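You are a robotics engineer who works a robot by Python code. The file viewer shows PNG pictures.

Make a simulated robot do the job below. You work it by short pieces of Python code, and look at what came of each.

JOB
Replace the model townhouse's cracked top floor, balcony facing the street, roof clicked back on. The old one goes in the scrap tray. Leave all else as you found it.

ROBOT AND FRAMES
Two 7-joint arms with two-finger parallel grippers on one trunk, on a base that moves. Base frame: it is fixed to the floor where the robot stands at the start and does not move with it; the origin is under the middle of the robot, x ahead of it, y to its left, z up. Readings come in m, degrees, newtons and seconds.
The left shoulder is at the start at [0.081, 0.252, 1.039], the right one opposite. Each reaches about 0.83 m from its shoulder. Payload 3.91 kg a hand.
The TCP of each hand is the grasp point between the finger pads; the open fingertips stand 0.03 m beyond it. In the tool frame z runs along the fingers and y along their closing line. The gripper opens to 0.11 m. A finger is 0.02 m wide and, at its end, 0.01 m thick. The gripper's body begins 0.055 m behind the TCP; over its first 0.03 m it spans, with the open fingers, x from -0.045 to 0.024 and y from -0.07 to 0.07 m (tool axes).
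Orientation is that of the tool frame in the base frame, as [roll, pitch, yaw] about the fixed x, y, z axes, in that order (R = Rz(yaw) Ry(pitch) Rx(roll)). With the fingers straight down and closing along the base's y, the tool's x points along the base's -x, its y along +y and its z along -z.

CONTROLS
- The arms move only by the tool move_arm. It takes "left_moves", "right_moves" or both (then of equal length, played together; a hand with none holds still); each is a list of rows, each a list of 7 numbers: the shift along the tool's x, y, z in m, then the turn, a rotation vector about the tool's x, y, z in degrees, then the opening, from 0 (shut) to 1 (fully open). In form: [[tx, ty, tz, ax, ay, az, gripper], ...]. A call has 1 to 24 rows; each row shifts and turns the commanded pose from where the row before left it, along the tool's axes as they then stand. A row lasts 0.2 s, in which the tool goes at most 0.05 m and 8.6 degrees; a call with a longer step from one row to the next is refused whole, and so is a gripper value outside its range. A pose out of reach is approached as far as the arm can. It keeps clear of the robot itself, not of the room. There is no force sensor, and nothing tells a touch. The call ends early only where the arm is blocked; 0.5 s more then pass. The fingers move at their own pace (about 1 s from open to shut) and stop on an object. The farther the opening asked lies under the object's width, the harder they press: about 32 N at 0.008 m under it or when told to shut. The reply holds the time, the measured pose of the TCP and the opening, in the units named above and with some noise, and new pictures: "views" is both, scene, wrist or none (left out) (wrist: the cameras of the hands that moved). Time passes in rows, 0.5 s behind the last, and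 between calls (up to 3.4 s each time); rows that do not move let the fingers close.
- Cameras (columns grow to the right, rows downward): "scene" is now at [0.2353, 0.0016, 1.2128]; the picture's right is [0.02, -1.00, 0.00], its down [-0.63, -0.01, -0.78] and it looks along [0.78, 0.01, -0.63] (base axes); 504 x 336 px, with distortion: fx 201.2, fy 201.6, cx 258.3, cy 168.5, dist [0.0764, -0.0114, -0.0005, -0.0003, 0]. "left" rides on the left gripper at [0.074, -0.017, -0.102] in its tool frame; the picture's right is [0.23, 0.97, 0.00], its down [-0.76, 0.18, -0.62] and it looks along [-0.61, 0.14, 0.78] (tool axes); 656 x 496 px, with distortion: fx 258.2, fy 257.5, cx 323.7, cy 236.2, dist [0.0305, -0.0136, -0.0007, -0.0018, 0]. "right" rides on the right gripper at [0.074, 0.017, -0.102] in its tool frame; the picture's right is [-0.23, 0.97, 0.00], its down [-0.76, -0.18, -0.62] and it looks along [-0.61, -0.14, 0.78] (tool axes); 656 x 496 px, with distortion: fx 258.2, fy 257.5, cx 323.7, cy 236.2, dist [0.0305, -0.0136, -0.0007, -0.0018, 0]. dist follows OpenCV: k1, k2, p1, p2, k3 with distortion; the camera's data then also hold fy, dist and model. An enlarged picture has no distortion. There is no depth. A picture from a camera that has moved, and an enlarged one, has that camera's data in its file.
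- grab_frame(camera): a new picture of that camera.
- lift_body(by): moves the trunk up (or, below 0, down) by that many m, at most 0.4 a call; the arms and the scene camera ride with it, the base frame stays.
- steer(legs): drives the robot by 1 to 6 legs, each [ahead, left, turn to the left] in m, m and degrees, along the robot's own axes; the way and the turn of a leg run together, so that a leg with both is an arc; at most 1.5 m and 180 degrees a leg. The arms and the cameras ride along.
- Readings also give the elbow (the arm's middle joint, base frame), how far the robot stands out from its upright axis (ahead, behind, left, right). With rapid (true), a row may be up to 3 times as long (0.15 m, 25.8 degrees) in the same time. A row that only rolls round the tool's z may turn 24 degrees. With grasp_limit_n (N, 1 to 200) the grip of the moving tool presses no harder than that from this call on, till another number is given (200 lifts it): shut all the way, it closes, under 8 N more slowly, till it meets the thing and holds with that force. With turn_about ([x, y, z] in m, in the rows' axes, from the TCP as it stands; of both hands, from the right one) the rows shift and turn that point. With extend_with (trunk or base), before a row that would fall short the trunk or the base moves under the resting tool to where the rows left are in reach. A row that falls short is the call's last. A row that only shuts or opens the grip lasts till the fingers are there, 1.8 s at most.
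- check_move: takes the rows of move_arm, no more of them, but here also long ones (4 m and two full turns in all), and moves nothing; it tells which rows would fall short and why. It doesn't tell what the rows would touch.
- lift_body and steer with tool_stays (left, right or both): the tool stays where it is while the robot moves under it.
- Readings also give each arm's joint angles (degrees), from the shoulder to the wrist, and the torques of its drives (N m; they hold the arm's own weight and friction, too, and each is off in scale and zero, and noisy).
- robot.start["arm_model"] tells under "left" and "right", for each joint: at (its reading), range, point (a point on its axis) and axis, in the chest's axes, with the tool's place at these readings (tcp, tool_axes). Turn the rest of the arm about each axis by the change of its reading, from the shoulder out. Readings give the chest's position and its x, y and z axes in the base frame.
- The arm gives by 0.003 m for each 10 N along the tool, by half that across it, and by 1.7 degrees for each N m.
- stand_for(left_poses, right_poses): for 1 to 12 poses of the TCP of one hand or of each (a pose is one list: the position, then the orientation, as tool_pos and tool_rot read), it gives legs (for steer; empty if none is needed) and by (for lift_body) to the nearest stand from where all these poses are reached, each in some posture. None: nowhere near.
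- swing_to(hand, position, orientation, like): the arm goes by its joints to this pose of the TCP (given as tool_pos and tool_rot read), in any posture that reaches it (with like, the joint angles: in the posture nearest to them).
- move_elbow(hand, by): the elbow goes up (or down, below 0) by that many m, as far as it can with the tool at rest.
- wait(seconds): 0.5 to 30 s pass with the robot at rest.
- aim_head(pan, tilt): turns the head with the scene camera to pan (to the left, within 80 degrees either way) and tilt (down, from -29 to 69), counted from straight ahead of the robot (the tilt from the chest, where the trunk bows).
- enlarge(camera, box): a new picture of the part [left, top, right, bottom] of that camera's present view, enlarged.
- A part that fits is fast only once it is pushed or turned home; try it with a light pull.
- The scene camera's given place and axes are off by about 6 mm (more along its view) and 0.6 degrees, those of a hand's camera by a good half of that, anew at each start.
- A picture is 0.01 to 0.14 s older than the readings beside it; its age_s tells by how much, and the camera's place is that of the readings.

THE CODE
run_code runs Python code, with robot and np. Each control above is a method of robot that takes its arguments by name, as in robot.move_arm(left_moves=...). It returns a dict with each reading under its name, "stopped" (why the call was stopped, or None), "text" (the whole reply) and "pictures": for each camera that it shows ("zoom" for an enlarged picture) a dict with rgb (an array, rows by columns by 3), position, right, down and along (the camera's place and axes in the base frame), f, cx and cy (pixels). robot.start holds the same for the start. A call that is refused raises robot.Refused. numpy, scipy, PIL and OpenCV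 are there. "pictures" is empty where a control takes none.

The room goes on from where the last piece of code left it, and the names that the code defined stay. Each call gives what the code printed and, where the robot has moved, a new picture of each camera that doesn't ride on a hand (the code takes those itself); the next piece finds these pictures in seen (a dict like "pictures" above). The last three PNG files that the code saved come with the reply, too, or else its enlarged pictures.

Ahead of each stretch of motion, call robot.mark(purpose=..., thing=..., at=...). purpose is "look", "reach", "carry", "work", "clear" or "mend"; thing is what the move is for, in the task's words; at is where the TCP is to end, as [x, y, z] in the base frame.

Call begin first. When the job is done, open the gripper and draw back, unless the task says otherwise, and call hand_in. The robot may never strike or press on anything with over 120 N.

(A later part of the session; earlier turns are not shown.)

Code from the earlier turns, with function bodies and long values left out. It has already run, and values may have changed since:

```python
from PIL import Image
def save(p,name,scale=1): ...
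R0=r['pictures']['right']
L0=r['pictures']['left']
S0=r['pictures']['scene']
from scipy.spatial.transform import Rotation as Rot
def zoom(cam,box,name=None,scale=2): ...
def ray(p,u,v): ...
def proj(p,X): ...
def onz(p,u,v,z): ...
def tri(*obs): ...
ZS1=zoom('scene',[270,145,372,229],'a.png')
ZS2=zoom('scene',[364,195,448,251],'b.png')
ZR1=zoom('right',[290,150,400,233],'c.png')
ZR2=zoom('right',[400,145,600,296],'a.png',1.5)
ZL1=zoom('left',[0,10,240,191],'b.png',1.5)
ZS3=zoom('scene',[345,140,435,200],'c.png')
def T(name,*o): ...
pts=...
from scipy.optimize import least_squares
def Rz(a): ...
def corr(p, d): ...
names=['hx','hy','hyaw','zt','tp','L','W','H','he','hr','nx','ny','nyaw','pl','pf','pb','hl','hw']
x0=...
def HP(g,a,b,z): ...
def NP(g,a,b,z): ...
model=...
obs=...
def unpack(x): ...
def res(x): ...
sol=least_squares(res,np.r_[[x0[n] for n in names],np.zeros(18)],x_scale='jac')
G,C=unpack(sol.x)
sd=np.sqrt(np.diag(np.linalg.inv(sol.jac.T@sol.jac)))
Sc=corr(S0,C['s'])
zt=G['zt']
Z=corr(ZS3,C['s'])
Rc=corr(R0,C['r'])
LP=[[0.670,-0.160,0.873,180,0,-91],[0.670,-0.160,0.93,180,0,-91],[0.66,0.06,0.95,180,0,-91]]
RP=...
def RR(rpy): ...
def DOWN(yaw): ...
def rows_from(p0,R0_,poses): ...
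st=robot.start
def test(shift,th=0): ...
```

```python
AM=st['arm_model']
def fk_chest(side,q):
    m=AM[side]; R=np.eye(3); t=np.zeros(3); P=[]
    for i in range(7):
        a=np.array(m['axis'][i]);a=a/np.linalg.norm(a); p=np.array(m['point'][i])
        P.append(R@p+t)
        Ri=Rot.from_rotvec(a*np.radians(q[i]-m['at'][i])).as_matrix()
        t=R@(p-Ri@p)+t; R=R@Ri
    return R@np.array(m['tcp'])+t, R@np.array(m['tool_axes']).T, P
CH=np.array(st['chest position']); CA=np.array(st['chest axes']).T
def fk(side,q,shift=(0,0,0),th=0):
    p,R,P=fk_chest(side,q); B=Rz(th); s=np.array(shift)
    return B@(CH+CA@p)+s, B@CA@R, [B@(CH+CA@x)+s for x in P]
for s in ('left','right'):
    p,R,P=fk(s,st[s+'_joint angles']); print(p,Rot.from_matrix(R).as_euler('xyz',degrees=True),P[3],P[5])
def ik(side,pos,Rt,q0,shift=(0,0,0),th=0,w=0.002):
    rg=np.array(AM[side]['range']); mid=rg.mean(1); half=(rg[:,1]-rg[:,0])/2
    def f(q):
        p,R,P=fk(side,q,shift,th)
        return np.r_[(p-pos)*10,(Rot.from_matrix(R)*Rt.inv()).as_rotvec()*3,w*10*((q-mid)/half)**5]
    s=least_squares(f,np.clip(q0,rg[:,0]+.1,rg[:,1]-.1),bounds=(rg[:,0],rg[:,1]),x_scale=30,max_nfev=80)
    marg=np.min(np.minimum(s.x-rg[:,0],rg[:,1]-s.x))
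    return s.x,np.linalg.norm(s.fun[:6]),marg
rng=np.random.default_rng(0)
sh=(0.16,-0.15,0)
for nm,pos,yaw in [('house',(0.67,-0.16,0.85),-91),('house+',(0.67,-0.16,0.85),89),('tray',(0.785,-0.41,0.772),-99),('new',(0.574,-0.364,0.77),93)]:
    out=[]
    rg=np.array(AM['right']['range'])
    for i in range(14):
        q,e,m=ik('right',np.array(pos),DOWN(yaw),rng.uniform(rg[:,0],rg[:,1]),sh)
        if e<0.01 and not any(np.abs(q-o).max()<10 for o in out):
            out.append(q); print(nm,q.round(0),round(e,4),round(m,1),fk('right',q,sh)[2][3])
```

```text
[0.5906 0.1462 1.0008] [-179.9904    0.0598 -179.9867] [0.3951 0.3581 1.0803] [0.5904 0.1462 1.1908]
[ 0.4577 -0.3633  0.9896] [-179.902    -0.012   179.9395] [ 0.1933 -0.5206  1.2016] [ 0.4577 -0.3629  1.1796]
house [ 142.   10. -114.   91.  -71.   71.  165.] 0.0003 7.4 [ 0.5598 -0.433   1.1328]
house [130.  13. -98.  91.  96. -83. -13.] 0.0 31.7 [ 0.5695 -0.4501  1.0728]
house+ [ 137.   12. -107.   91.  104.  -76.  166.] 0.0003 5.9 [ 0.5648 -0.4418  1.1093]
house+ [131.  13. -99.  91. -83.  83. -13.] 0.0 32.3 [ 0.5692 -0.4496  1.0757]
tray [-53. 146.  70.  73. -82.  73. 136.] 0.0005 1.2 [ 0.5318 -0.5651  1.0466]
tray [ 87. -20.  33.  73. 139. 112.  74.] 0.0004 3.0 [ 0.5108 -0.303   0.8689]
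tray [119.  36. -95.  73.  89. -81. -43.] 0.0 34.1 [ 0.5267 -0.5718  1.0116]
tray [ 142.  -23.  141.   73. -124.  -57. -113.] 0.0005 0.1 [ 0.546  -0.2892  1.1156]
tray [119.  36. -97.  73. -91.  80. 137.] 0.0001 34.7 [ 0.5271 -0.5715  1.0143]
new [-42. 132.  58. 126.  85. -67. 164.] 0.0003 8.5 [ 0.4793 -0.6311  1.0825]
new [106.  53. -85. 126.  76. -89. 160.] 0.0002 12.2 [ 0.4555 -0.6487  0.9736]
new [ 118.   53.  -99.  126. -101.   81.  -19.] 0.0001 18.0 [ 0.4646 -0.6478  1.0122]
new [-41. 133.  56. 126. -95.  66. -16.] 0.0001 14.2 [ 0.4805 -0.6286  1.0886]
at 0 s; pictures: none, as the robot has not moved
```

```python
q0=np.array(st['right_joint angles'])
for sh in [(0.15,-0.13,0)]:
    q1,e,m=ik('right',np.array([0.67,-0.17,0.96]),DOWN(-91),[130,13,-98,91,96,-83,-13],sh); print(q1,e,m)
    for t in np.linspace(0,1,11):
        p,R,P=fk('right',q0+(q1-q0)*t,sh); print(round(t,1),p,'z',R[:,2].round(2),'elbow',P[3].round(2),'wrist',P[5].round(2))
for sh in [(0.13,-0.15,0),(0.15,-0.13,0),(0.15,-0.15,0),(0.12,-0.17,0)]:
    print(sh)
    for side,pos,yaw,qq in [('right',(0.67,-0.16,0.85),-91,[130,13,-98,91,96,-83,-13]),('right',(0.785,-0.41,0.772),-99,[119,36,-95,73,89,-81,-43]),('right',(0.574,-0.364,0.77),93,[106,53,-85,126,76,-89,160]),('left',(0.67,-0.16,0.873),-91,[129,23,-72,76,-90,100,-30]),('left',(0.67,-0.16,0.95),-91,[129,23,-72,76,-90,100,-30])]:
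        q,e,m=ik(side,np.array(pos),DOWN(yaw),qq,sh); print('  ',side,pos,q.round(0),round(e,4),round(m,1),fk(side,q,sh)[2][3].round(2))
```

```text
[141.5222  17.1444 -95.04    88.7065 107.0782 -90.7523 -18.0847] 5.04946981050045e-05 24.247732090852537
0.0 [ 0.6077 -0.4933  0.9896] z [-0. -0. -1.] elbow [ 0.34 -0.65  1.2 ] wrist [ 0.61 -0.49  1.18]
0.1 [ 0.5928 -0.5602  0.9876] z [ 0.06  0.11 -0.99] elbow [ 0.29 -0.68  1.17] wrist [ 0.58 -0.58  1.18]
0.2 [ 0.5811 -0.5955  0.963 ] z [ 0.1   0.25 -0.96] elbow [ 0.26 -0.71  1.11] wrist [ 0.56 -0.64  1.15]
0.3 [ 0.5842 -0.595   0.927 ] z [ 0.12  0.41 -0.91] elbow [ 0.26 -0.71  1.05] wrist [ 0.56 -0.67  1.1 ]
0.4 [ 0.6039 -0.5601  0.8951] z [ 0.1   0.54 -0.83] elbow [ 0.28 -0.71  1.  ] wrist [ 0.58 -0.66  1.05]
0.5 [ 0.6326 -0.4977  0.8788] z [ 0.04  0.63 -0.77] elbow [ 0.33 -0.69  0.96] wrist [ 0.63 -0.62  1.03]
0.6 [ 0.6588 -0.4183  0.8816] z [-0.06  0.66 -0.75] elbow [ 0.39 -0.66  0.95] wrist [ 0.67 -0.54  1.02]
0.7 [ 0.6737 -0.3349  0.8983] z [-0.15  0.61 -0.78] elbow [ 0.46 -0.62  0.96] wrist [ 0.7  -0.45  1.05]
0.8 [ 0.6756 -0.26    0.9201] z [-0.19  0.47 -0.86] elbow [ 0.51 -0.57  1.01] wrist [ 0.71 -0.35  1.08]
0.9 [ 0.6711 -0.2032  0.9403] z [-0.14  0.26 -0.96] elbow [ 0.54 -0.51  1.07] wrist [ 0.7  -0.25  1.12]
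1.0 [ 0.67 -0.17  0.96] z [ 0.  0. -1.] elbow [ 0.54 -0.45  1.14] wrist [ 0.67 -0.17  1.15]
(0.13, -0.15, 0)
   right (0.67, -0.16, 0.85) [130.  12. -98.  83.  97. -84. -18.] 0.0 31.3 [ 0.54 -0.44  1.07]
   right (0.785, -0.41, 0.772) [118.  31. -95.  62.  90. -81. -49.] 0.0 33.8 [ 0.51 -0.54  1.01]
   right (0.574, -0.364, 0.77) [110.  51. -88. 120.  78. -86. 156.] 0.0002 15.8 [ 0.44 -0.64  0.99]
   left (0.67, -0.16, 0.873) [133.   8. -99.  80. -80.  84. -20.] 0.0 30.6 [0.54 0.12 1.09]
   left (0.67, -0.16, 0.95) [141.   7. -97.  77. -72.  89. -23.] 0.0 25.7 [0.53 0.12 1.13]
(0.15, -0.13, 0)
   right (0.67, -0.16, 0.85) [130.  16. -98.  91.  96. -83. -15.] 0.0 31.6 [ 0.56 -0.45  1.07]
   right (0.785, -0.41, 0.772) [118.  36. -95.  69.  89. -81. -47.] 0.0 34.0 [ 0.52 -0.55  1.01]
   right (0.574, -0.364, 0.77) [108.  56. -87. 124.  77. -87. 156.] 0.0002 16.2 [ 0.44 -0.64  0.98]
   left (0.67, -0.16, 0.873) [133.   6. -98.  82. -80.  84. -16.] 0.0 29.0 [0.56 0.13 1.09]
   left (0.67, -0.16, 0.95) [141.   5. -96.  79. -72.  89. -18.] 0.0 25.9 [0.55 0.12 1.14]
(0.15, -0.15, 0)
   right (0.67, -0.16, 0.85) [130.  13. -98.  88.  97. -83. -14.] 0.0 31.6 [ 0.56 -0.45  1.07]
   right (0.785, -0.41, 0.772) [119.  34. -95.  70.  89. -81. -45.] 0.0 34.1 [ 0.52 -0.56  1.01]
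   right (0.574, -0.364, 0.77) [107.  52. -86. 124.  77. -88. 159.] 0.0002 13.4 [ 0.45 -0.65  0.98]
   left (0.67, -0.16, 0.873) [133.   9. -98.  85. -80.  84. -16.] 0.0 31.0 [0.56 0.13 1.09]
   left (0.67, -0.16, 0.95) [141.   9. -96.  82. -72.  89. -19.] 0.0 25.9 [0.55 0.12 1.14]
(0.12, -0.17, 0)
   right (0.67, -0.16, 0.85) [129.   8. -98.  77.  97. -84. -20.] 0.0 30.5 [ 0.53 -0.44  1.07]
   right (0.785, -0.41, 0.772) [118.  27. -95.  58.  90. -81. -50.] 0.0 33.6 [ 0.51 -0.54  1.01]
   right (0.574, -0.364, 0.77) [111.  47. -89. 117.  78. -87. 158.] 0.0002 14.5 [ 0.44 -0.64  0.98]
   left (0.67, -0.16, 0.873) [133.  10. -99.  80. -80.  84. -23.] 0.0 30.6 [0.53 0.11 1.09]
   left (0.67, -0.16, 0.95) [141.  10. -98.  77. -72.  89. -25.] 0.0 25.5 [0.52 0.11 1.13]
at 0 s; pictures: none, as the robot has not moved
```

```python
robot.mark(purpose='reach',thing='roof',at=[0.711,-0.004,1.0])
r=robot.steer(legs=[[0.12,-0.15,0]]); print(r['text']); last=r
```

```text
time: 2.3
left_tool_pos: [0.7097, -0.0057, 0.9988]
left_tool_rot: [180.0, 0.0, 179.8]
left_opening: 0.1096
left_joint angles: [129.4, 23.3, -71.9, 75.7, -89.8, 111.0, -126.7]
left_joint torques: [20.5, -0.75, 8.22, 1.49, 0.11, 0.08, 0.31]
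left_elbow: [0.514, 0.206, 1.0801]
right_tool_pos: [0.5758, -0.5152, 0.9899]
right_tool_rot: [-180.0, -0.1, 179.8]
right_opening: 0.1099
right_joint angles: [6.0, 123.1, 35.2, 109.8, 118.3, -83.3, 35.8]
right_joint torques: [12.89, 9.44, 8.27, -3.48, 0.15, -0.07, -0.11]
right_elbow: [0.3106, -0.6684, 1.2028]
trunk travel left (down, up): [-0.3, 0.214]
robot x, y, heading: [0.1194, -0.1466, -0.3]
stands out: [0.643, 0.316, 0.435, 0.602]
chest position: [0.182, -0.1502, 1.0502]
chest axes: [[0.8327, -0.003, -0.5537], [0.0038, 1.0, 0.0002], [0.5537, -0.0023, 0.8327]]
head pan, tilt: [1.0, 39.1]
at 2 s; pictures: scene
```

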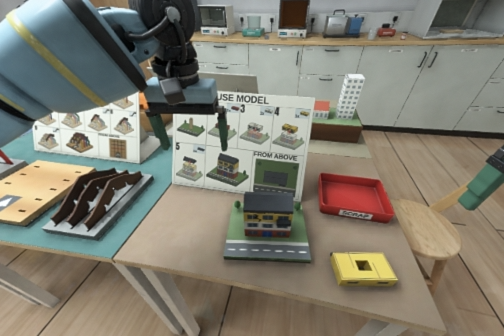

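```python
def cam(p): return {k:(np.round(v,4) if k!='model' else v) for k,v in p.items() if k in('position','right','down','along')}
def zoom_at(camname,X,half,name=None,scale=2,base=None):
    p=base if base is not None else robot.grab_frame(camera=camname)['pictures'][camname]
    u,v=proj(p,X)[0]; H,W=p['rgb'].shape[:2]; hh=half*H/W
    u=np.clip(u,half,W-half); v=np.clip(v,hh,H-hh)
    return zoom(camname,[int(round(u-half)),int(round(v-hh)),int(round(u+half)),int(round(v+hh))],name,scale)
S1=robot.grab_frame(camera='scene')['pictures']['scene']; print(cam(S1))
ZS4=zoom('scene',[208,185,328,265],'a.png',2.5); print(cam(ZS4))
ZS5=zoom('scene',[322,240,406,296],'b.png',2); print(cam(ZS5))
L1=robot.grab_frame(camera='left')['pictures']['left']; R1=robot.grab_frame(camera='right')['pictures']['right']
Image.fromarray(np.hstack([L1['rgb'],R1['rgb']])).save('c.png')
```

```text
{'position': array([ 0.3543, -0.1484,  1.2128]), 'right': array([ 0.0137, -0.9999, -0.0002]), 'down': array([-0.6306, -0.0085, -0.776 ]), 'along': array([ 0.776 ,  0.0108, -0.6307])}
{'position': array([ 0.3543, -0.1484,  1.2128]), 'right': array([ 0.0137, -0.9999, -0.0002]), 'down': array([-0.6306, -0.0085, -0.776 ]), 'along': array([ 0.776 ,  0.0108, -0.6307])}
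{'position': array([ 0.3543, -0.1484,  1.2128]), 'right': array([ 0.0137, -0.9999, -0.0002]), 'down': array([-0.6306, -0.0085, -0.776 ]), 'along': array([ 0.776 ,  0.0108, -0.6307])}
at 2 s; pictures: a.png, b.png, c.png
```

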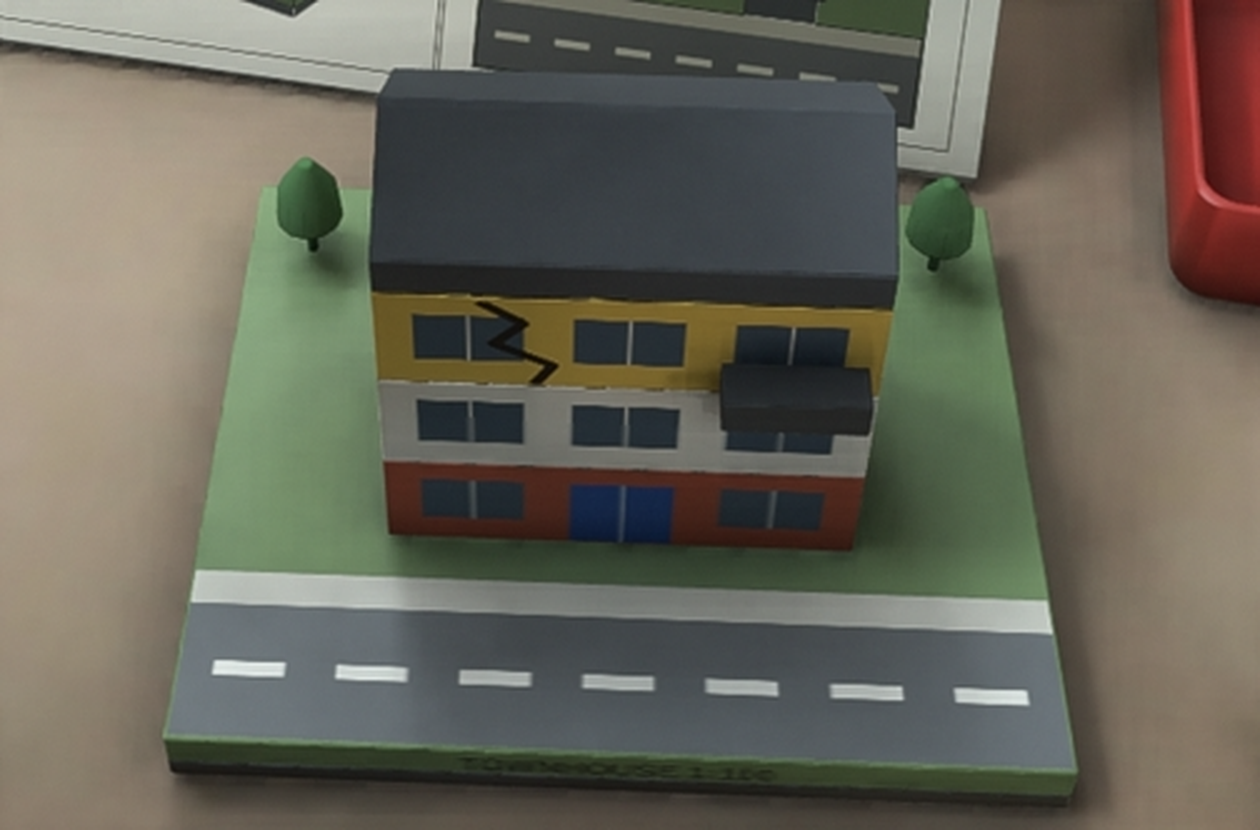

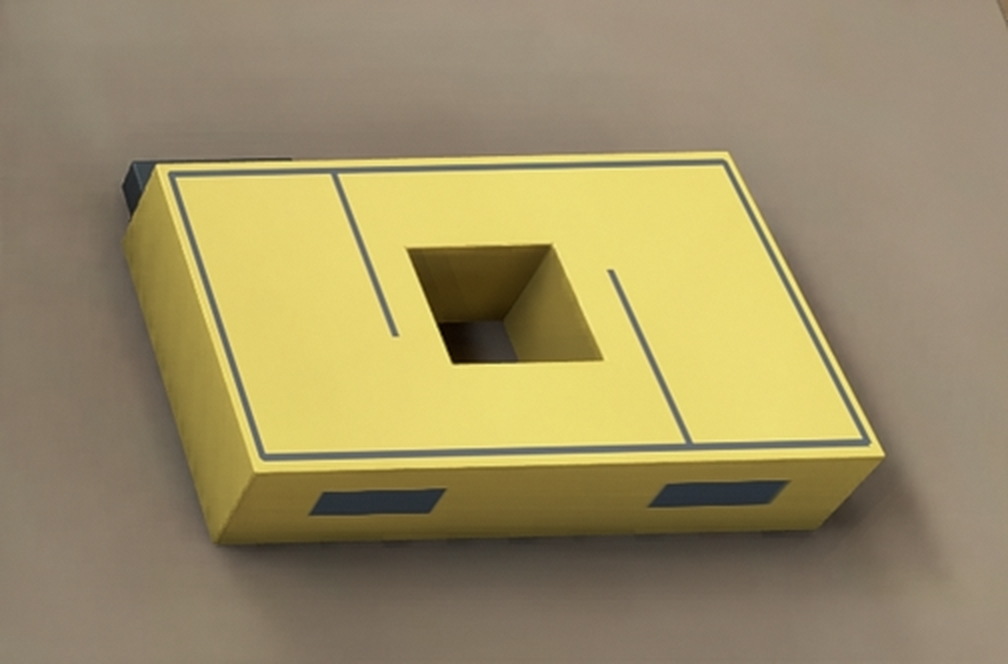

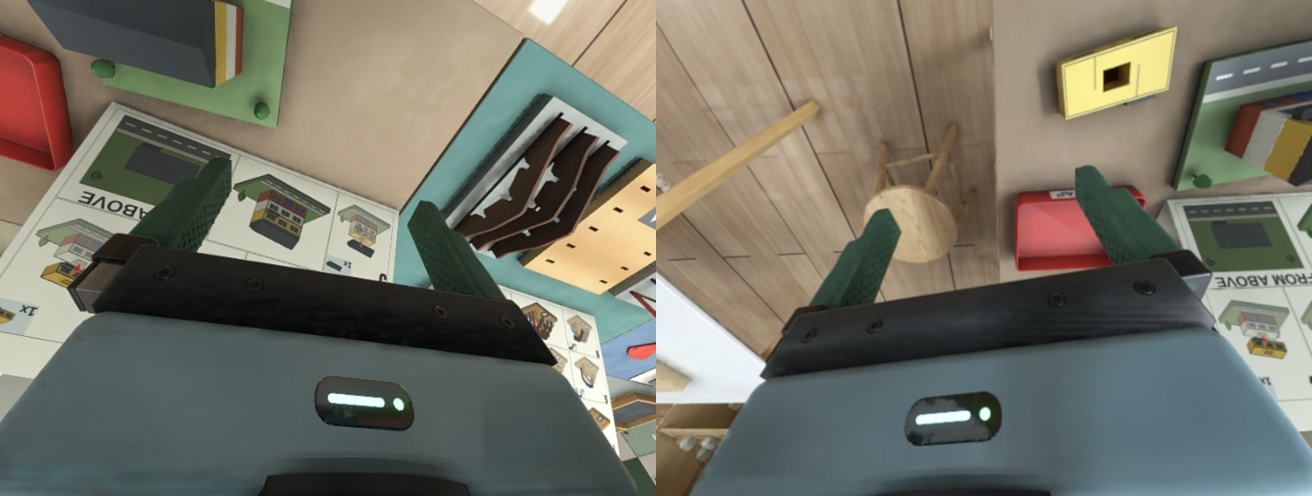

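```python
ZR3=zoom('right',[390,15,530,121],'a.png',1.5)
ZR4=zoom('right',[490,50,656,200],'b.png',1.5)
ZL2=zoom('left',[30,0,300,140],'c.png',1.5)
for z in (ZR3,ZR4,ZL2): print(z['rgb'].shape)
```

```text
(502, 656, 3)
(502, 656, 3)
(502, 656, 3)
at 2 s; pictures: a.png, b.png, c.png
```

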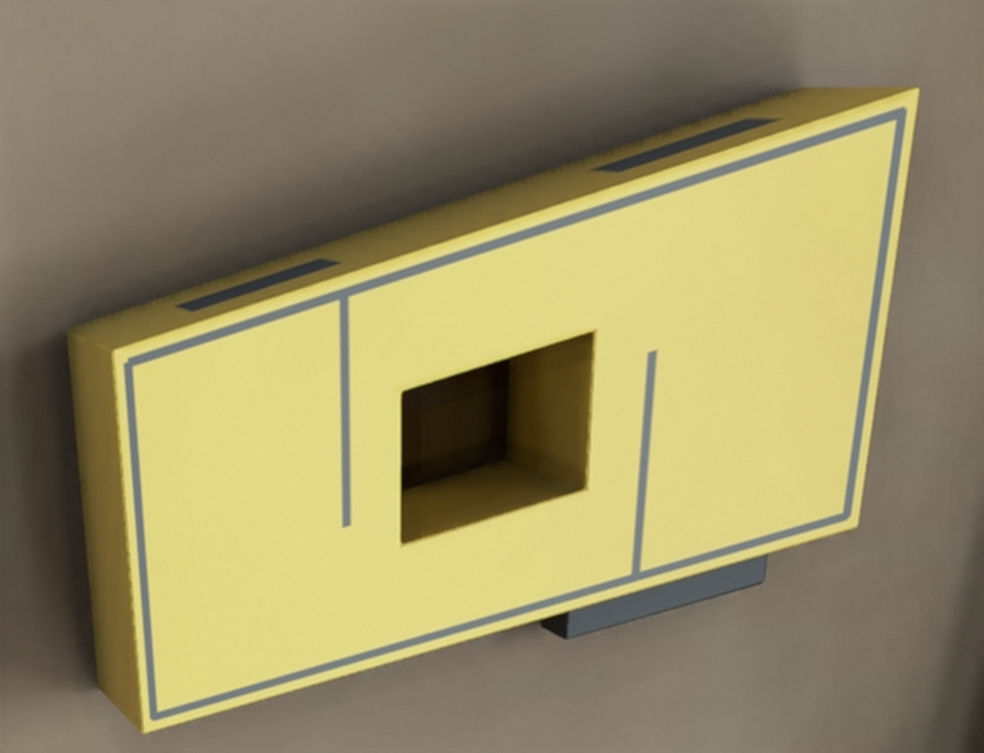

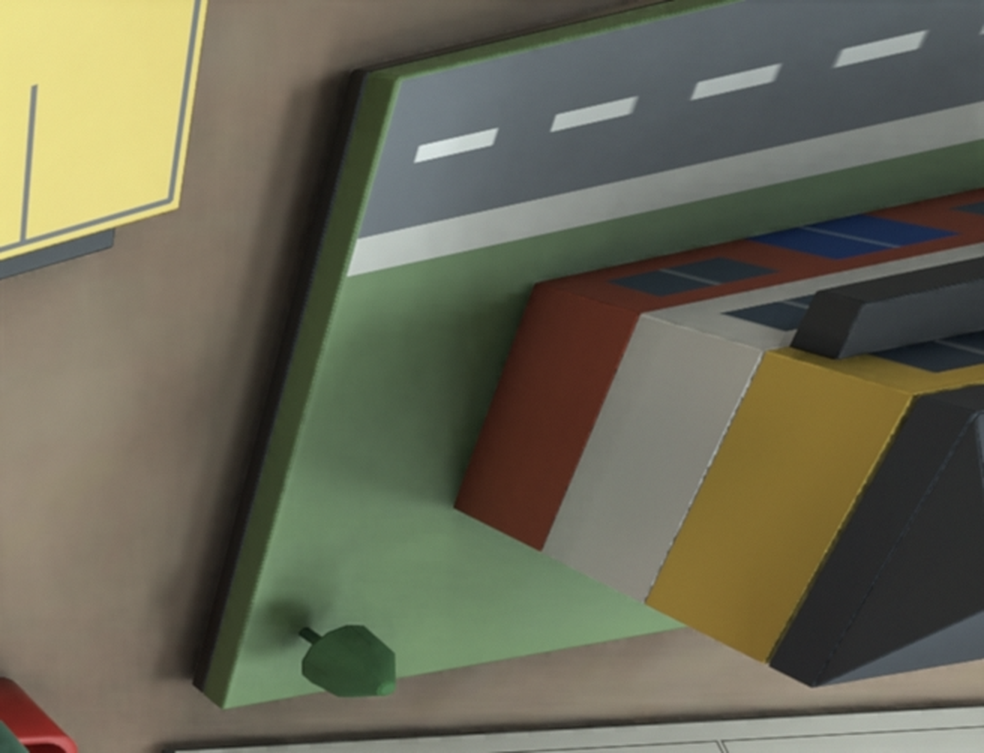

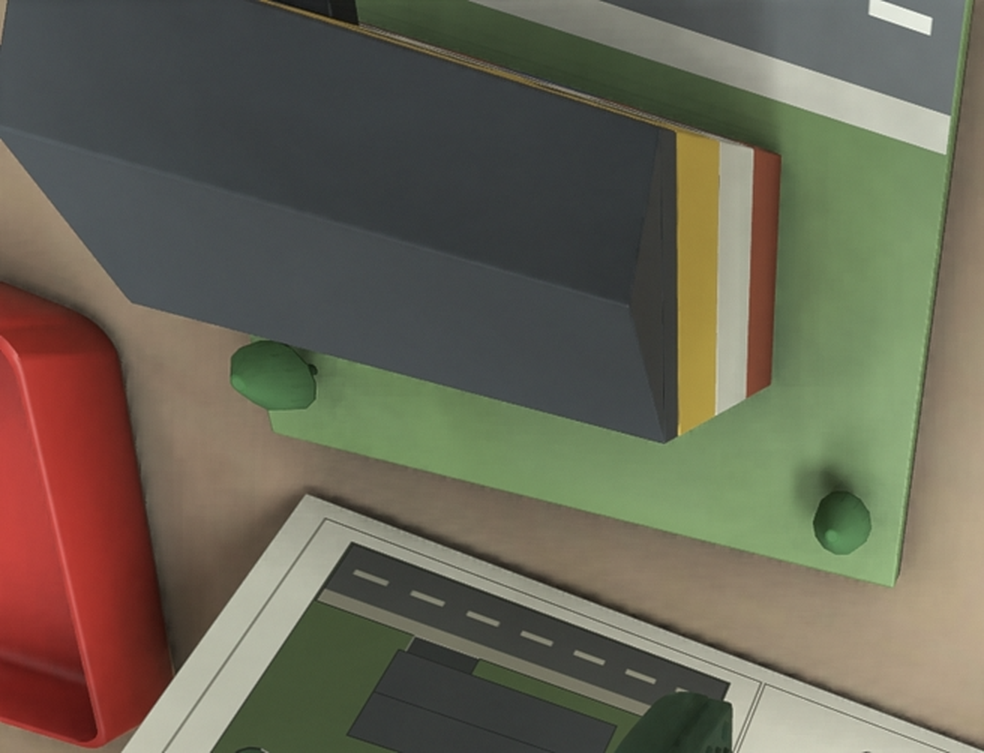

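```python
def hp(a,b,z): return lambda g:HP(g,a*g['W']/2,b*g['L']/2,z(g))
lev={'base':lambda g:0,'rw':lambda g:g['H'],'wy':lambda g:2*g['H'],'yr':lambda g:3*g['H'],'eave':lambda g:3*g['H']+g['he']}
for n,z in lev.items():
    for c,(a,b) in {'FL':(-1,1),'FR':(-1,-1),'RL':(1,1),'RR':(1,-1)}.items(): model[n+c]=hp(a,b,z)
model['plateFRbot']=lambda g:HP(g,-g['pf'],-g['pl'],-g['tp']); model['plateRRbot']=lambda g:HP(g,g['pb'],-g['pl'],-g['tp'])
model['BRb']=lambda g:NP(g,g['W']/2,-g['L']/2,0); model['BLb']=lambda g:NP(g,g['W']/2,g['L']/2,0)
def add(camk,p,s,d):
    for k,(u,v) in d.items(): obs.append((k,camk,p,s,u,v))
add('s',ZS4,2.5,{'baseFL':(389,534),'baseFR':(853,550),'rwFL':(383,461),'rwFR':(865,477),'wyFL':(378,380),'yrFL':(372,291),'yrFR':(893,310),'eaveFL':(370,263),'eaveFR':(898,280),'ridge':(378,97),'ridgeR':(895,113),'eaveRL':(393,69),'eaveRR':(877,84),'plateFLtop':(164,737),'plateFR':(1077,771),'plateRL':(263,187),'plateRR':(986,209)})
add('s',ZS5,2,{'BL':(158,164),'BR':(731,152),'FR':(886,455),'FL':(254,473),'FLb':(216,545),'FRb':(818,528),'hBL':(405,247),'hBR':(552,243),'hFR':(604,360),'hFL':(453,364)})
add('r',ZR3,1.5,{'FL':(919,88),'BL':(857,527),'BR':(144,734),'FR':(113,350),'FRb':(68,334),'BRb':(99,686),'hFL':(596,330),'hBL':(587,489),'hBR':(401,545),'hFR':(401,391)})
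add('r',ZR4,1.5,{'baseFR':(535,284),'baseRR':(454,507),'rwFR':(640,314),'rwRR':(541,550),'wyFR':(764,351),'wyRR':(645,602),'yrFR':(912,396),'yrRR':(767,663),'eaveRR':(813,687),'plateFR':(398,78),'plateRR':(224,708),'plateRRbot':(194,685),'BL':(178,208)})
add('l',ZL2,1.5,{'baseFL':(781,155),'baseRL':(771,385),'rwFL':(754,148),'rwRL':(746,398),'wyFL':(720,141),'wyRL':(716,415),'yrFL':(677,131),'yrRL':(679,435),'eaveRL':(665,443),'eaveRR':(132,302),'ridge':(629,305),'plateRL':(893,586),'plateRR':(273,431)})
def fit(verbose=True):
    global G,C,SH,sol
    shots=sorted({tuple(np.round(o[2]['position'],4)) for o in obs}); idx={s:i for i,s in enumerate(shots)}
    n=len(names)
    def res(x):
        g=dict(zip(names,x)); c={'s':x[n:n+6],'r':x[n+6:n+12],'l':x[n+12:n+18]}; sh=x[n+18:].reshape(-1,6); out=[]
        groups={}
        for o in obs: groups.setdefault(id(o[2]),[]).append(o)
        for gr in groups.values():
            _,ck,p,s,_,_=gr[0]
            q=corr(p,c[ck]+sh[idx[tuple(np.round(p['position'],4))]])
            X=np.array([model[o[0]](g) for o in gr]); uv=np.array([[o[4],o[5]] for o in gr],float)
            out+=list(((proj(q,X)-((uv+.5)/s-.5))/0.8).ravel())
        out+=list(c['s']/np.array([.004,.004,.007,.007,.007,.007]))
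        for k in 'rl': out+=list(c[k]/np.array([.002,.002,.004,.004,.004,.004]))
        out+=list((sh/np.array([.0005]*3+[.001]*3)).ravel())
        return np.array(out)
    xi=np.r_[[G.get(k,x0.get(k)) for k in names],C['s'],C['r'],C['l'],np.zeros(6*len(shots))]
    sol=least_squares(res,xi,x_scale='jac',loss='soft_l1',f_scale=2)
    x=sol.x; G=dict(zip(names,x)); C={'s':x[n:n+6],'r':x[n+6:n+12],'l':x[n+12:n+18]}; SH={s:x[n+18:].reshape(-1,6)[i] for s,i in idx.items()}
    sd=np.sqrt(np.diag(np.linalg.pinv(sol.jac.T@sol.jac)))
    if verbose:
        print('; '.join(f'{k} {G[k]:.4f}±{s:.4f}' for k,s in zip(names,sd))); print(C,'rms',np.sqrt(np.mean(sol.fun**2)),'max',np.abs(sol.fun).max())
fit()
```

```text
hx 0.6687±0.0022; hy -0.1609±0.0016; hyaw -1.1281±0.1198; zt 0.7368±0.0026; tp 0.0169±0.0003; L 0.1095±0.0003; W 0.0555±0.0002; H 0.0300±0.0001; he 0.0105±0.0002; hr 0.0305±0.0002; nx 0.5732±0.0022; ny -0.3640±0.0016; nyaw 2.5532±0.1237; pl 0.0996±0.0003; pf 0.0798±0.0003; pb 0.0791±0.0003; hl 0.0274±0.0001; hw 0.0213±0.0001
{'s': array([-0.0034,  0.0053,  0.0063, -0.0016, -0.005 , -0.006 ]), 'r': array([ 0.0006, -0.001 , -0.003 ,  0.0037, -0.0067,  0.0009]), 'l': array([-0.0021,  0.0016, -0.0014, -0.0017, -0.0011,  0.0036])} rms 0.7970502867689225 max 2.6460230562767606
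at 2 s; pictures: none, as the robot has not moved
```

```python
for a,b in ((S0,L0),(S0,R0),(L0,R0),(S1,L1),(S1,R1),(L1,R1)): print(round(np.linalg.norm(a['position']-b['position']),4),end=' ')
print(); print(cam(L1),cam(R1))
from scipy.interpolate import BSpline
def prof(n,ramp=0.3):
    t=np.linspace(0,1,2001); v=np.minimum(1,np.minimum(t,1-t)/ramp); v=np.sin(v*np.pi/2); s=np.cumsum(v); s=(s-s[0])/(s[-1]-s[0])
    return np.interp(np.arange(1,n+1)/n,t,s)
def curve(pts):
    pts=np.array(pts,float); k=min(2,len(pts)-1); m=len(pts)
    kn=np.r_[np.zeros(k),np.linspace(0,1,m-k+1),np.ones(k)]
    P=BSpline(kn,pts,k)(np.linspace(0,1,600)); d=np.r_[0,np.cumsum(np.linalg.norm(np.diff(P,axis=0),axis=1))]
    return lambda s: np.array([np.interp(s*d[-1],d,P[:,i]) for i in range(3)]), d[-1]
CMD={}
def plan(side,way,R1_=None,g=None,n=None,turn=None,rwin=(0,1),gwin=(0,1),vmax=0.04,wmax=8.0,ramp=0.3):
    p0,R0_,g0=CMD[side]; f,L=curve([p0]+list(way))
    if R1_ is None: R1_=R0_
    if g is None: g=g0
    # turn: extra yaw about the base's z (deg), applied besides the residual rotation
    tz=0 if turn is None else turn
    resid=(Rot.from_euler('z',-tz,degrees=True)*R1_*R0_.inv()).as_rotvec()
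    for N in ([n] if n else range(2,60)):
        ss=prof(N,ramp); poses=[]
        for s in ss:
            a=np.clip((s-rwin[0])/(rwin[1]-rwin[0]),0,1); b=np.clip((s-gwin[0])/(gwin[1]-gwin[0]),0,1)
            poses.append((f(s),Rot.from_euler('z',tz*a,degrees=True)*Rot.from_rotvec(resid*a)*R0_,g0+(g-g0)*b))
        rows=rows_from(p0,R0_,poses); A=np.array(rows)
        if n or (np.linalg.norm(A[:,:3],axis=1).max()<=vmax and np.linalg.norm(A[:,3:6],axis=1).max()<=wmax): break
    return rows,poses
def show(r,side):
    print('t',r['time'],'stopped',r['stopped'],side,'pos',r[side+'_tool_pos'],'rot',r[side+'_tool_rot'],'open',r[side+'_opening'],'\n q',r[side+'_joint angles'],'tau',r[side+'_joint torques'],'chest',r['chest position'],'\n cmd',CMD[side][0],CMD[side][1].as_euler('xyz',degrees=True).round(2))
def go(side,pl,check=True,**kw):
    global last
    rows,poses=pl
    if check:
        t=robot.check_move(**{side+'_moves':rows})['text']
        if 'every row is in reach' not in t: print('NOT RUN:',t); return None
    r=robot.move_arm(**{side+'_moves':rows},**kw); last=r
    CMD[side]=poses[-1]; show(r,side)
    if r['stopped']: print(r['text'])
    return r
CMD['left']=(np.array(last['left_tool_pos']),DOWN(179.8),1.0)
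tgt=np.array([G['hx'],G['hy'],0.925])
pl=plan('left',[[0.68,-0.15,0.99],tgt],DOWN(-90+G['hyaw']),g=0.78,rwin=(0,0.92)); print(len(pl[0]))
robot.mark(purpose='reach',thing='roof',at=list(map(float,tgt)))
r=go('left',pl,views='wrist')
L2=r['pictures']['left']; save(L2,'a.png',1.5); print(cam(L2))
```

```text
0.3289 0.3972 0.4921 0.3287 0.3972 0.4914 
{'position': array([ 0.6371, -0.0238,  1.1009]), 'right': array([-0.225 ,  0.9744,  0.001 ]), 'down': array([0.7624, 0.1754, 0.6229]), 'along': array([ 0.6067,  0.1409, -0.7824])} {'position': array([ 0.5024, -0.4963,  1.0912]), 'right': array([ 0.2313,  0.9728, -0.0002]), 'down': array([ 0.7608, -0.1808,  0.6233]), 'along': array([ 0.6064, -0.1444, -0.782 ])}
16
t 6.2 stopped None left pos [0.6682, -0.1614, 0.9244] rot [179.9, 0.2, -91.1] open 0.0861 
 q [131.9, 7.1, -88.9, 75.4, -82.4, 94.3, -22.3] tau [19.7, 1.5, 7.22, 0.18, 0.04, -0.09, 0.22] chest [0.183, -0.1491, 1.0518] 
 cmd [ 0.6687 -0.1609  0.925 ] [-180.      0.    -91.13]
{'position': array([ 0.6855, -0.2364,  1.0274]), 'right': array([-0.9777, -0.2097, -0.0003]), 'down': array([-0.164 ,  0.7631,  0.6252]), 'along': array([-0.131 ,  0.6112, -0.7805])}
at 6 s; pictures: scene, a.png
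```

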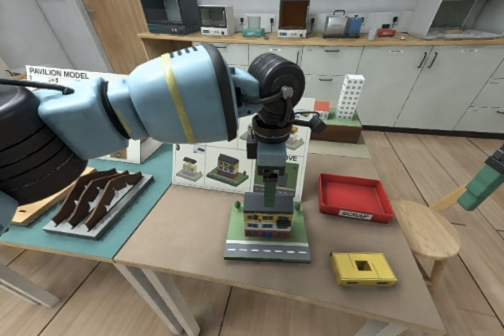

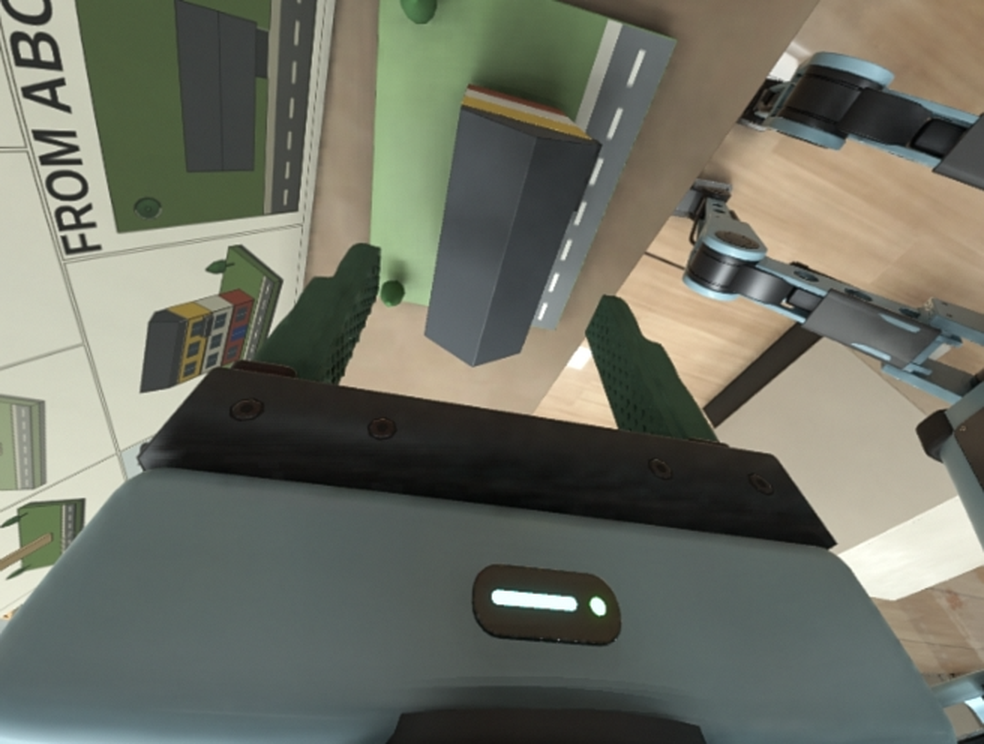

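```python
ZL3=zoom('left',[200,30,480,250],'a.png',2)
ZS6=zoom('scene',[222,165,318,229],'b.png',2.5)
ZR5=zoom('right',[540,110,656,250],'c.png',1.5)
```

```text
at 6 s; pictures: a.png, b.png, c.png
```

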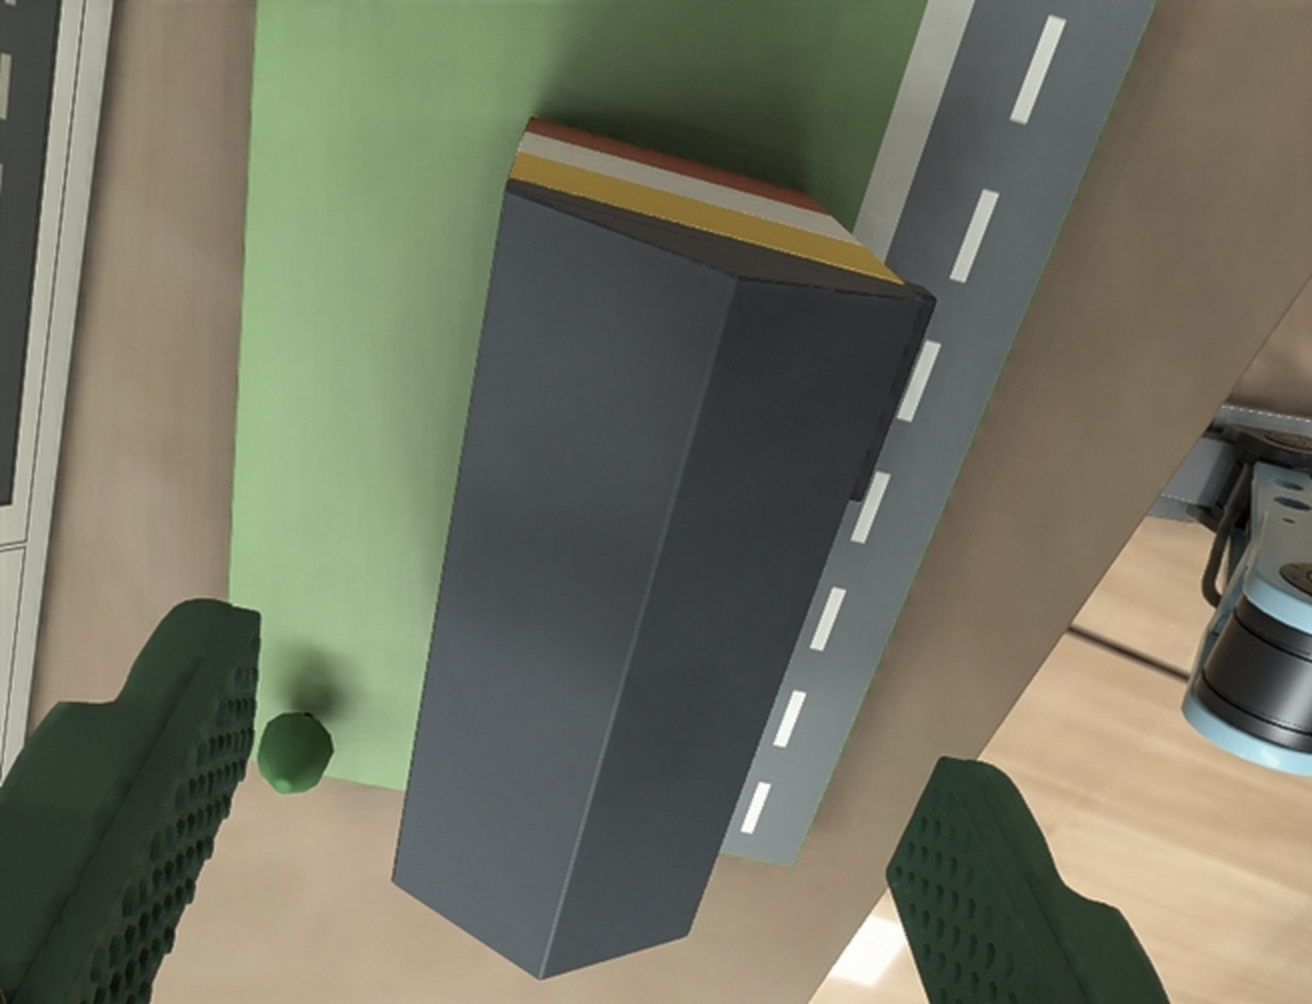

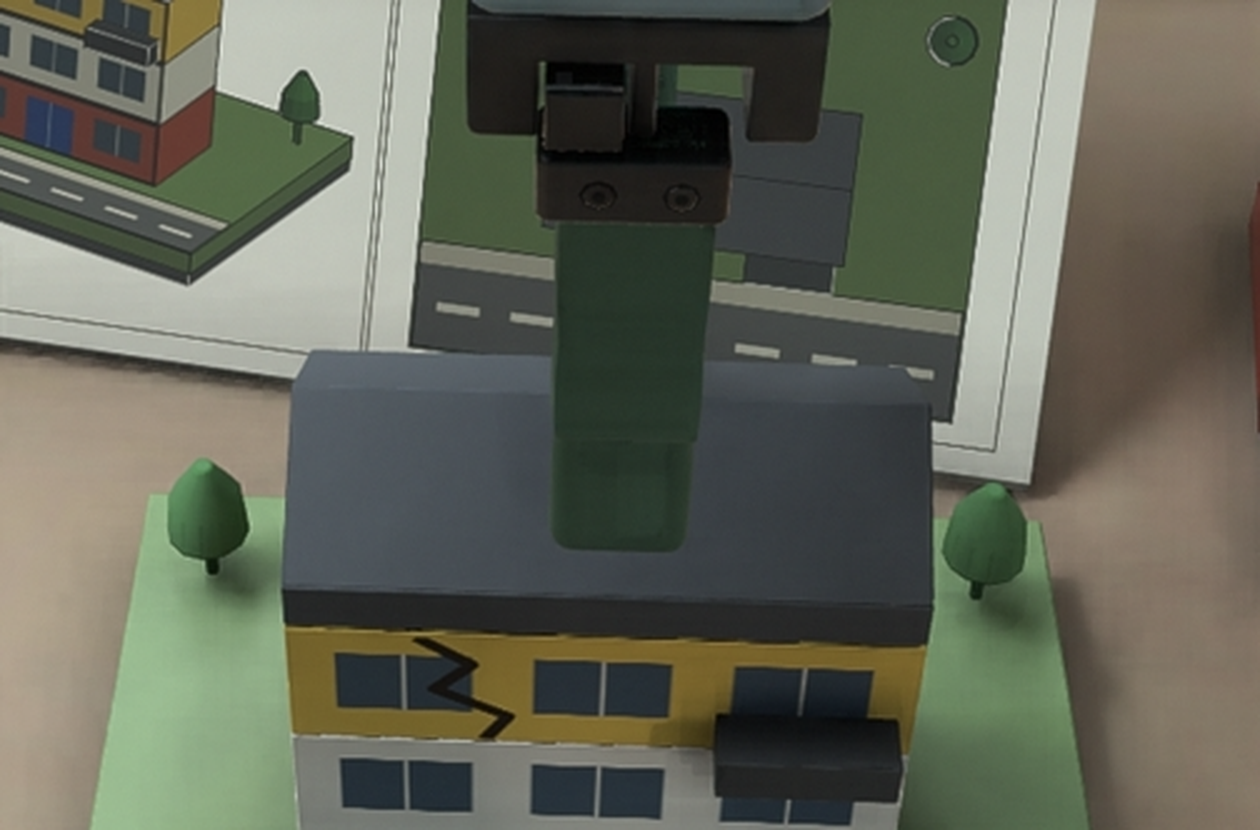

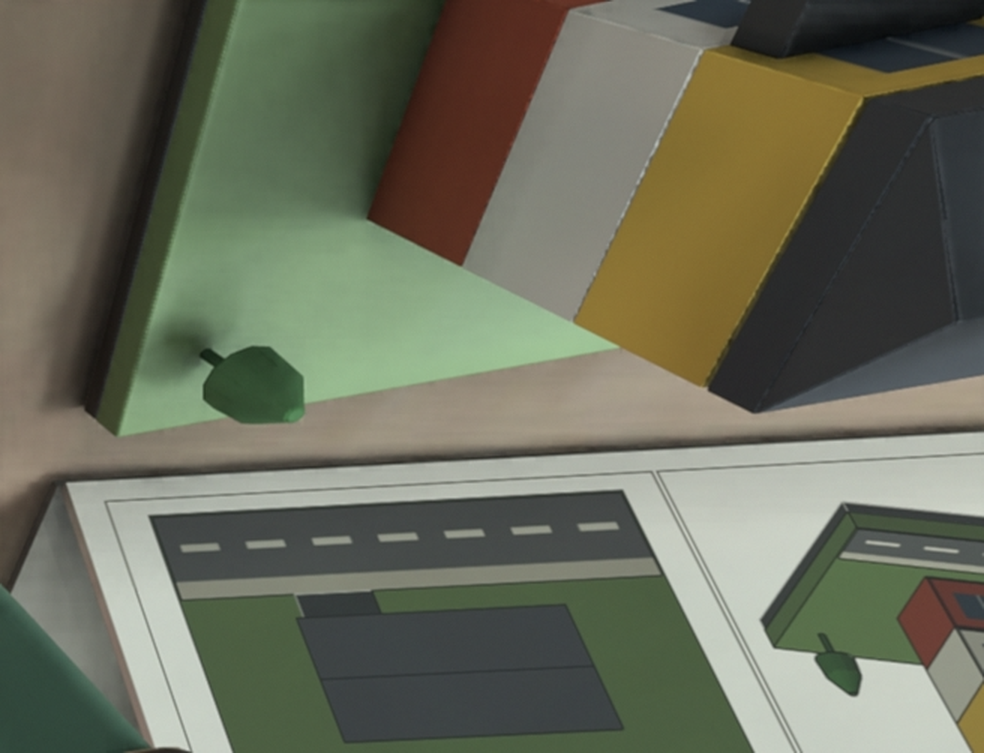

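```python
add('l',ZL3,2,{'baseRR':(530,118),'rwRR':(524,132),'wyRR':(517,152),'yrRR':(509,178),'eaveRR':(506,190),'baseFR':(808,196),'rwFR':(831,215),'wyFR':(863,245),'yrFR':(904,284),'ridgeR':(738,279),'ridge':(541,979),'eaveRL':(392,881),'eaveFL':(689,936),'plateFLtop':(796,866)})
add('s',ZS6,2.5,{'yrFL':(285,625),'yrFR':(927,646),'eaveFL':(282,589),'eaveFR':(934,609),'ridge':(293,386),'ridgeR':(930,405),'eaveRL':(310,350),'wyFL':(292,734),'plateRL':(150,494),'plateRR':(1042,521)})
add('r',ZR5,1.5,{'ridgeR':(955,322),'eaveFR':(930,120),'eaveRR':(755,412),'yrRR':(707,387),'yrFR':(863,97)})
fit()
def cc(p,k):
    return corr(p,C[k]+SH.get(tuple(np.round(p['position'],4)),0))
tp=np.array([0.6684,-0.1612,0.9247]); Rt=DOWN(-91.1)
for y in (-.043,.043):
    X=np.array([tp+Rt.apply([x,y,0.03]) for x in (0.009,-0.009)])
    print(y,X,'\n L',(proj(cc(ZL3,'l'),X)+.5)*2,'\n S',(proj(cc(ZS6,'s'),X)+.5)*2.5)
for uv in ((260,612),(942,758),(888,875)):
    print(Rt.inv().apply(onz(cc(ZL3,'l'),uv[0]/2,uv[1]/2,tp[2]-0.03)-tp))
```

```text
hx 0.6663±0.0006; hy -0.1612±0.0006; hyaw -1.0790±0.1088; zt 0.7390±0.0021; tp 0.0169±0.0002; L 0.1094±0.0002; W 0.0554±0.0001; H 0.0300±0.0001; he 0.0105±0.0001; hr 0.0304±0.0002; nx 0.5711±0.0009; ny -0.3640±0.0008; nyaw 2.5728±0.1154; pl 0.0995±0.0002; pf 0.0797±0.0002; pb 0.0790±0.0003; hl 0.0273±0.0001; hw 0.0213±0.0001
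{'s': array([-0.0031,  0.0051,  0.0044, -0.0021, -0.005 , -0.006 ]), 'r': array([ 0.    , -0.0015, -0.0055,  0.0036, -0.0067,  0.0006]), 'l': array([-0.0024,  0.0005, -0.004 , -0.0021, -0.0007,  0.0037])} rms 0.7981700516556374 max 3.0664209977469348
-0.043 [[ 0.7112 -0.171   0.8947]
 [ 0.7116 -0.153   0.8947]] 
 L [[279.6304 627.4599]
 [269.9163 754.7047]] 
 S [[664.4348 142.8244]
 [564.5966 140.0708]]
0.043 [[ 0.6252 -0.1694  0.8947]
 [ 0.6256 -0.1514  0.8947]] 
 L [[942.1518 766.1827]
 [889.5991 874.979 ]] 
 S [[672.0189 508.978 ]
 [555.8787 505.2774]]
[ 0.0104 -0.0453  0.03  ]
[0.01   0.0427 0.03  ]
[-0.0092  0.043   0.03  ]
at 6 s; pictures: none, as the robot has not moved
```

```python
tgt=np.array([0.6657,-0.1612,0.8778])
robot.mark(purpose='reach',thing='roof',at=list(map(float,tgt)))
r=go('left',plan('left',[tgt],DOWN(-91.08),g=0.60,vmax=0.014),views='wrist')
L3=r['pictures']['left']; print(cam(L3))
ZL4=zoom('left',[220,40,460,280],'a.png',2)
ZS7=zoom('scene',[226,180,310,236],'b.png',2.5)
```

```text
t 7.8 stopped None left pos [0.6667, -0.1617, 0.8784] rot [179.9, 0.2, -91.0] open 0.066 
 q [129.3, 8.0, -92.7, 77.9, -84.1, 89.4, -21.0] tau [19.38, -0.14, 7.69, 0.7, 0.13, -0.04, 0.29] chest [0.1835, -0.1489, 1.0479] 
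 cmd [ 0.6657 -0.1612  0.8778] [-180.      0.    -91.08]
{'position': array([ 0.6828, -0.2351,  0.9791]), 'right': array([-0.9778, -0.2098,  0.0005]), 'down': array([-0.1635,  0.763 ,  0.6254]), 'along': array([-0.1316,  0.6114, -0.7803])}
at 8 s; pictures: scene, a.png, b.png
```

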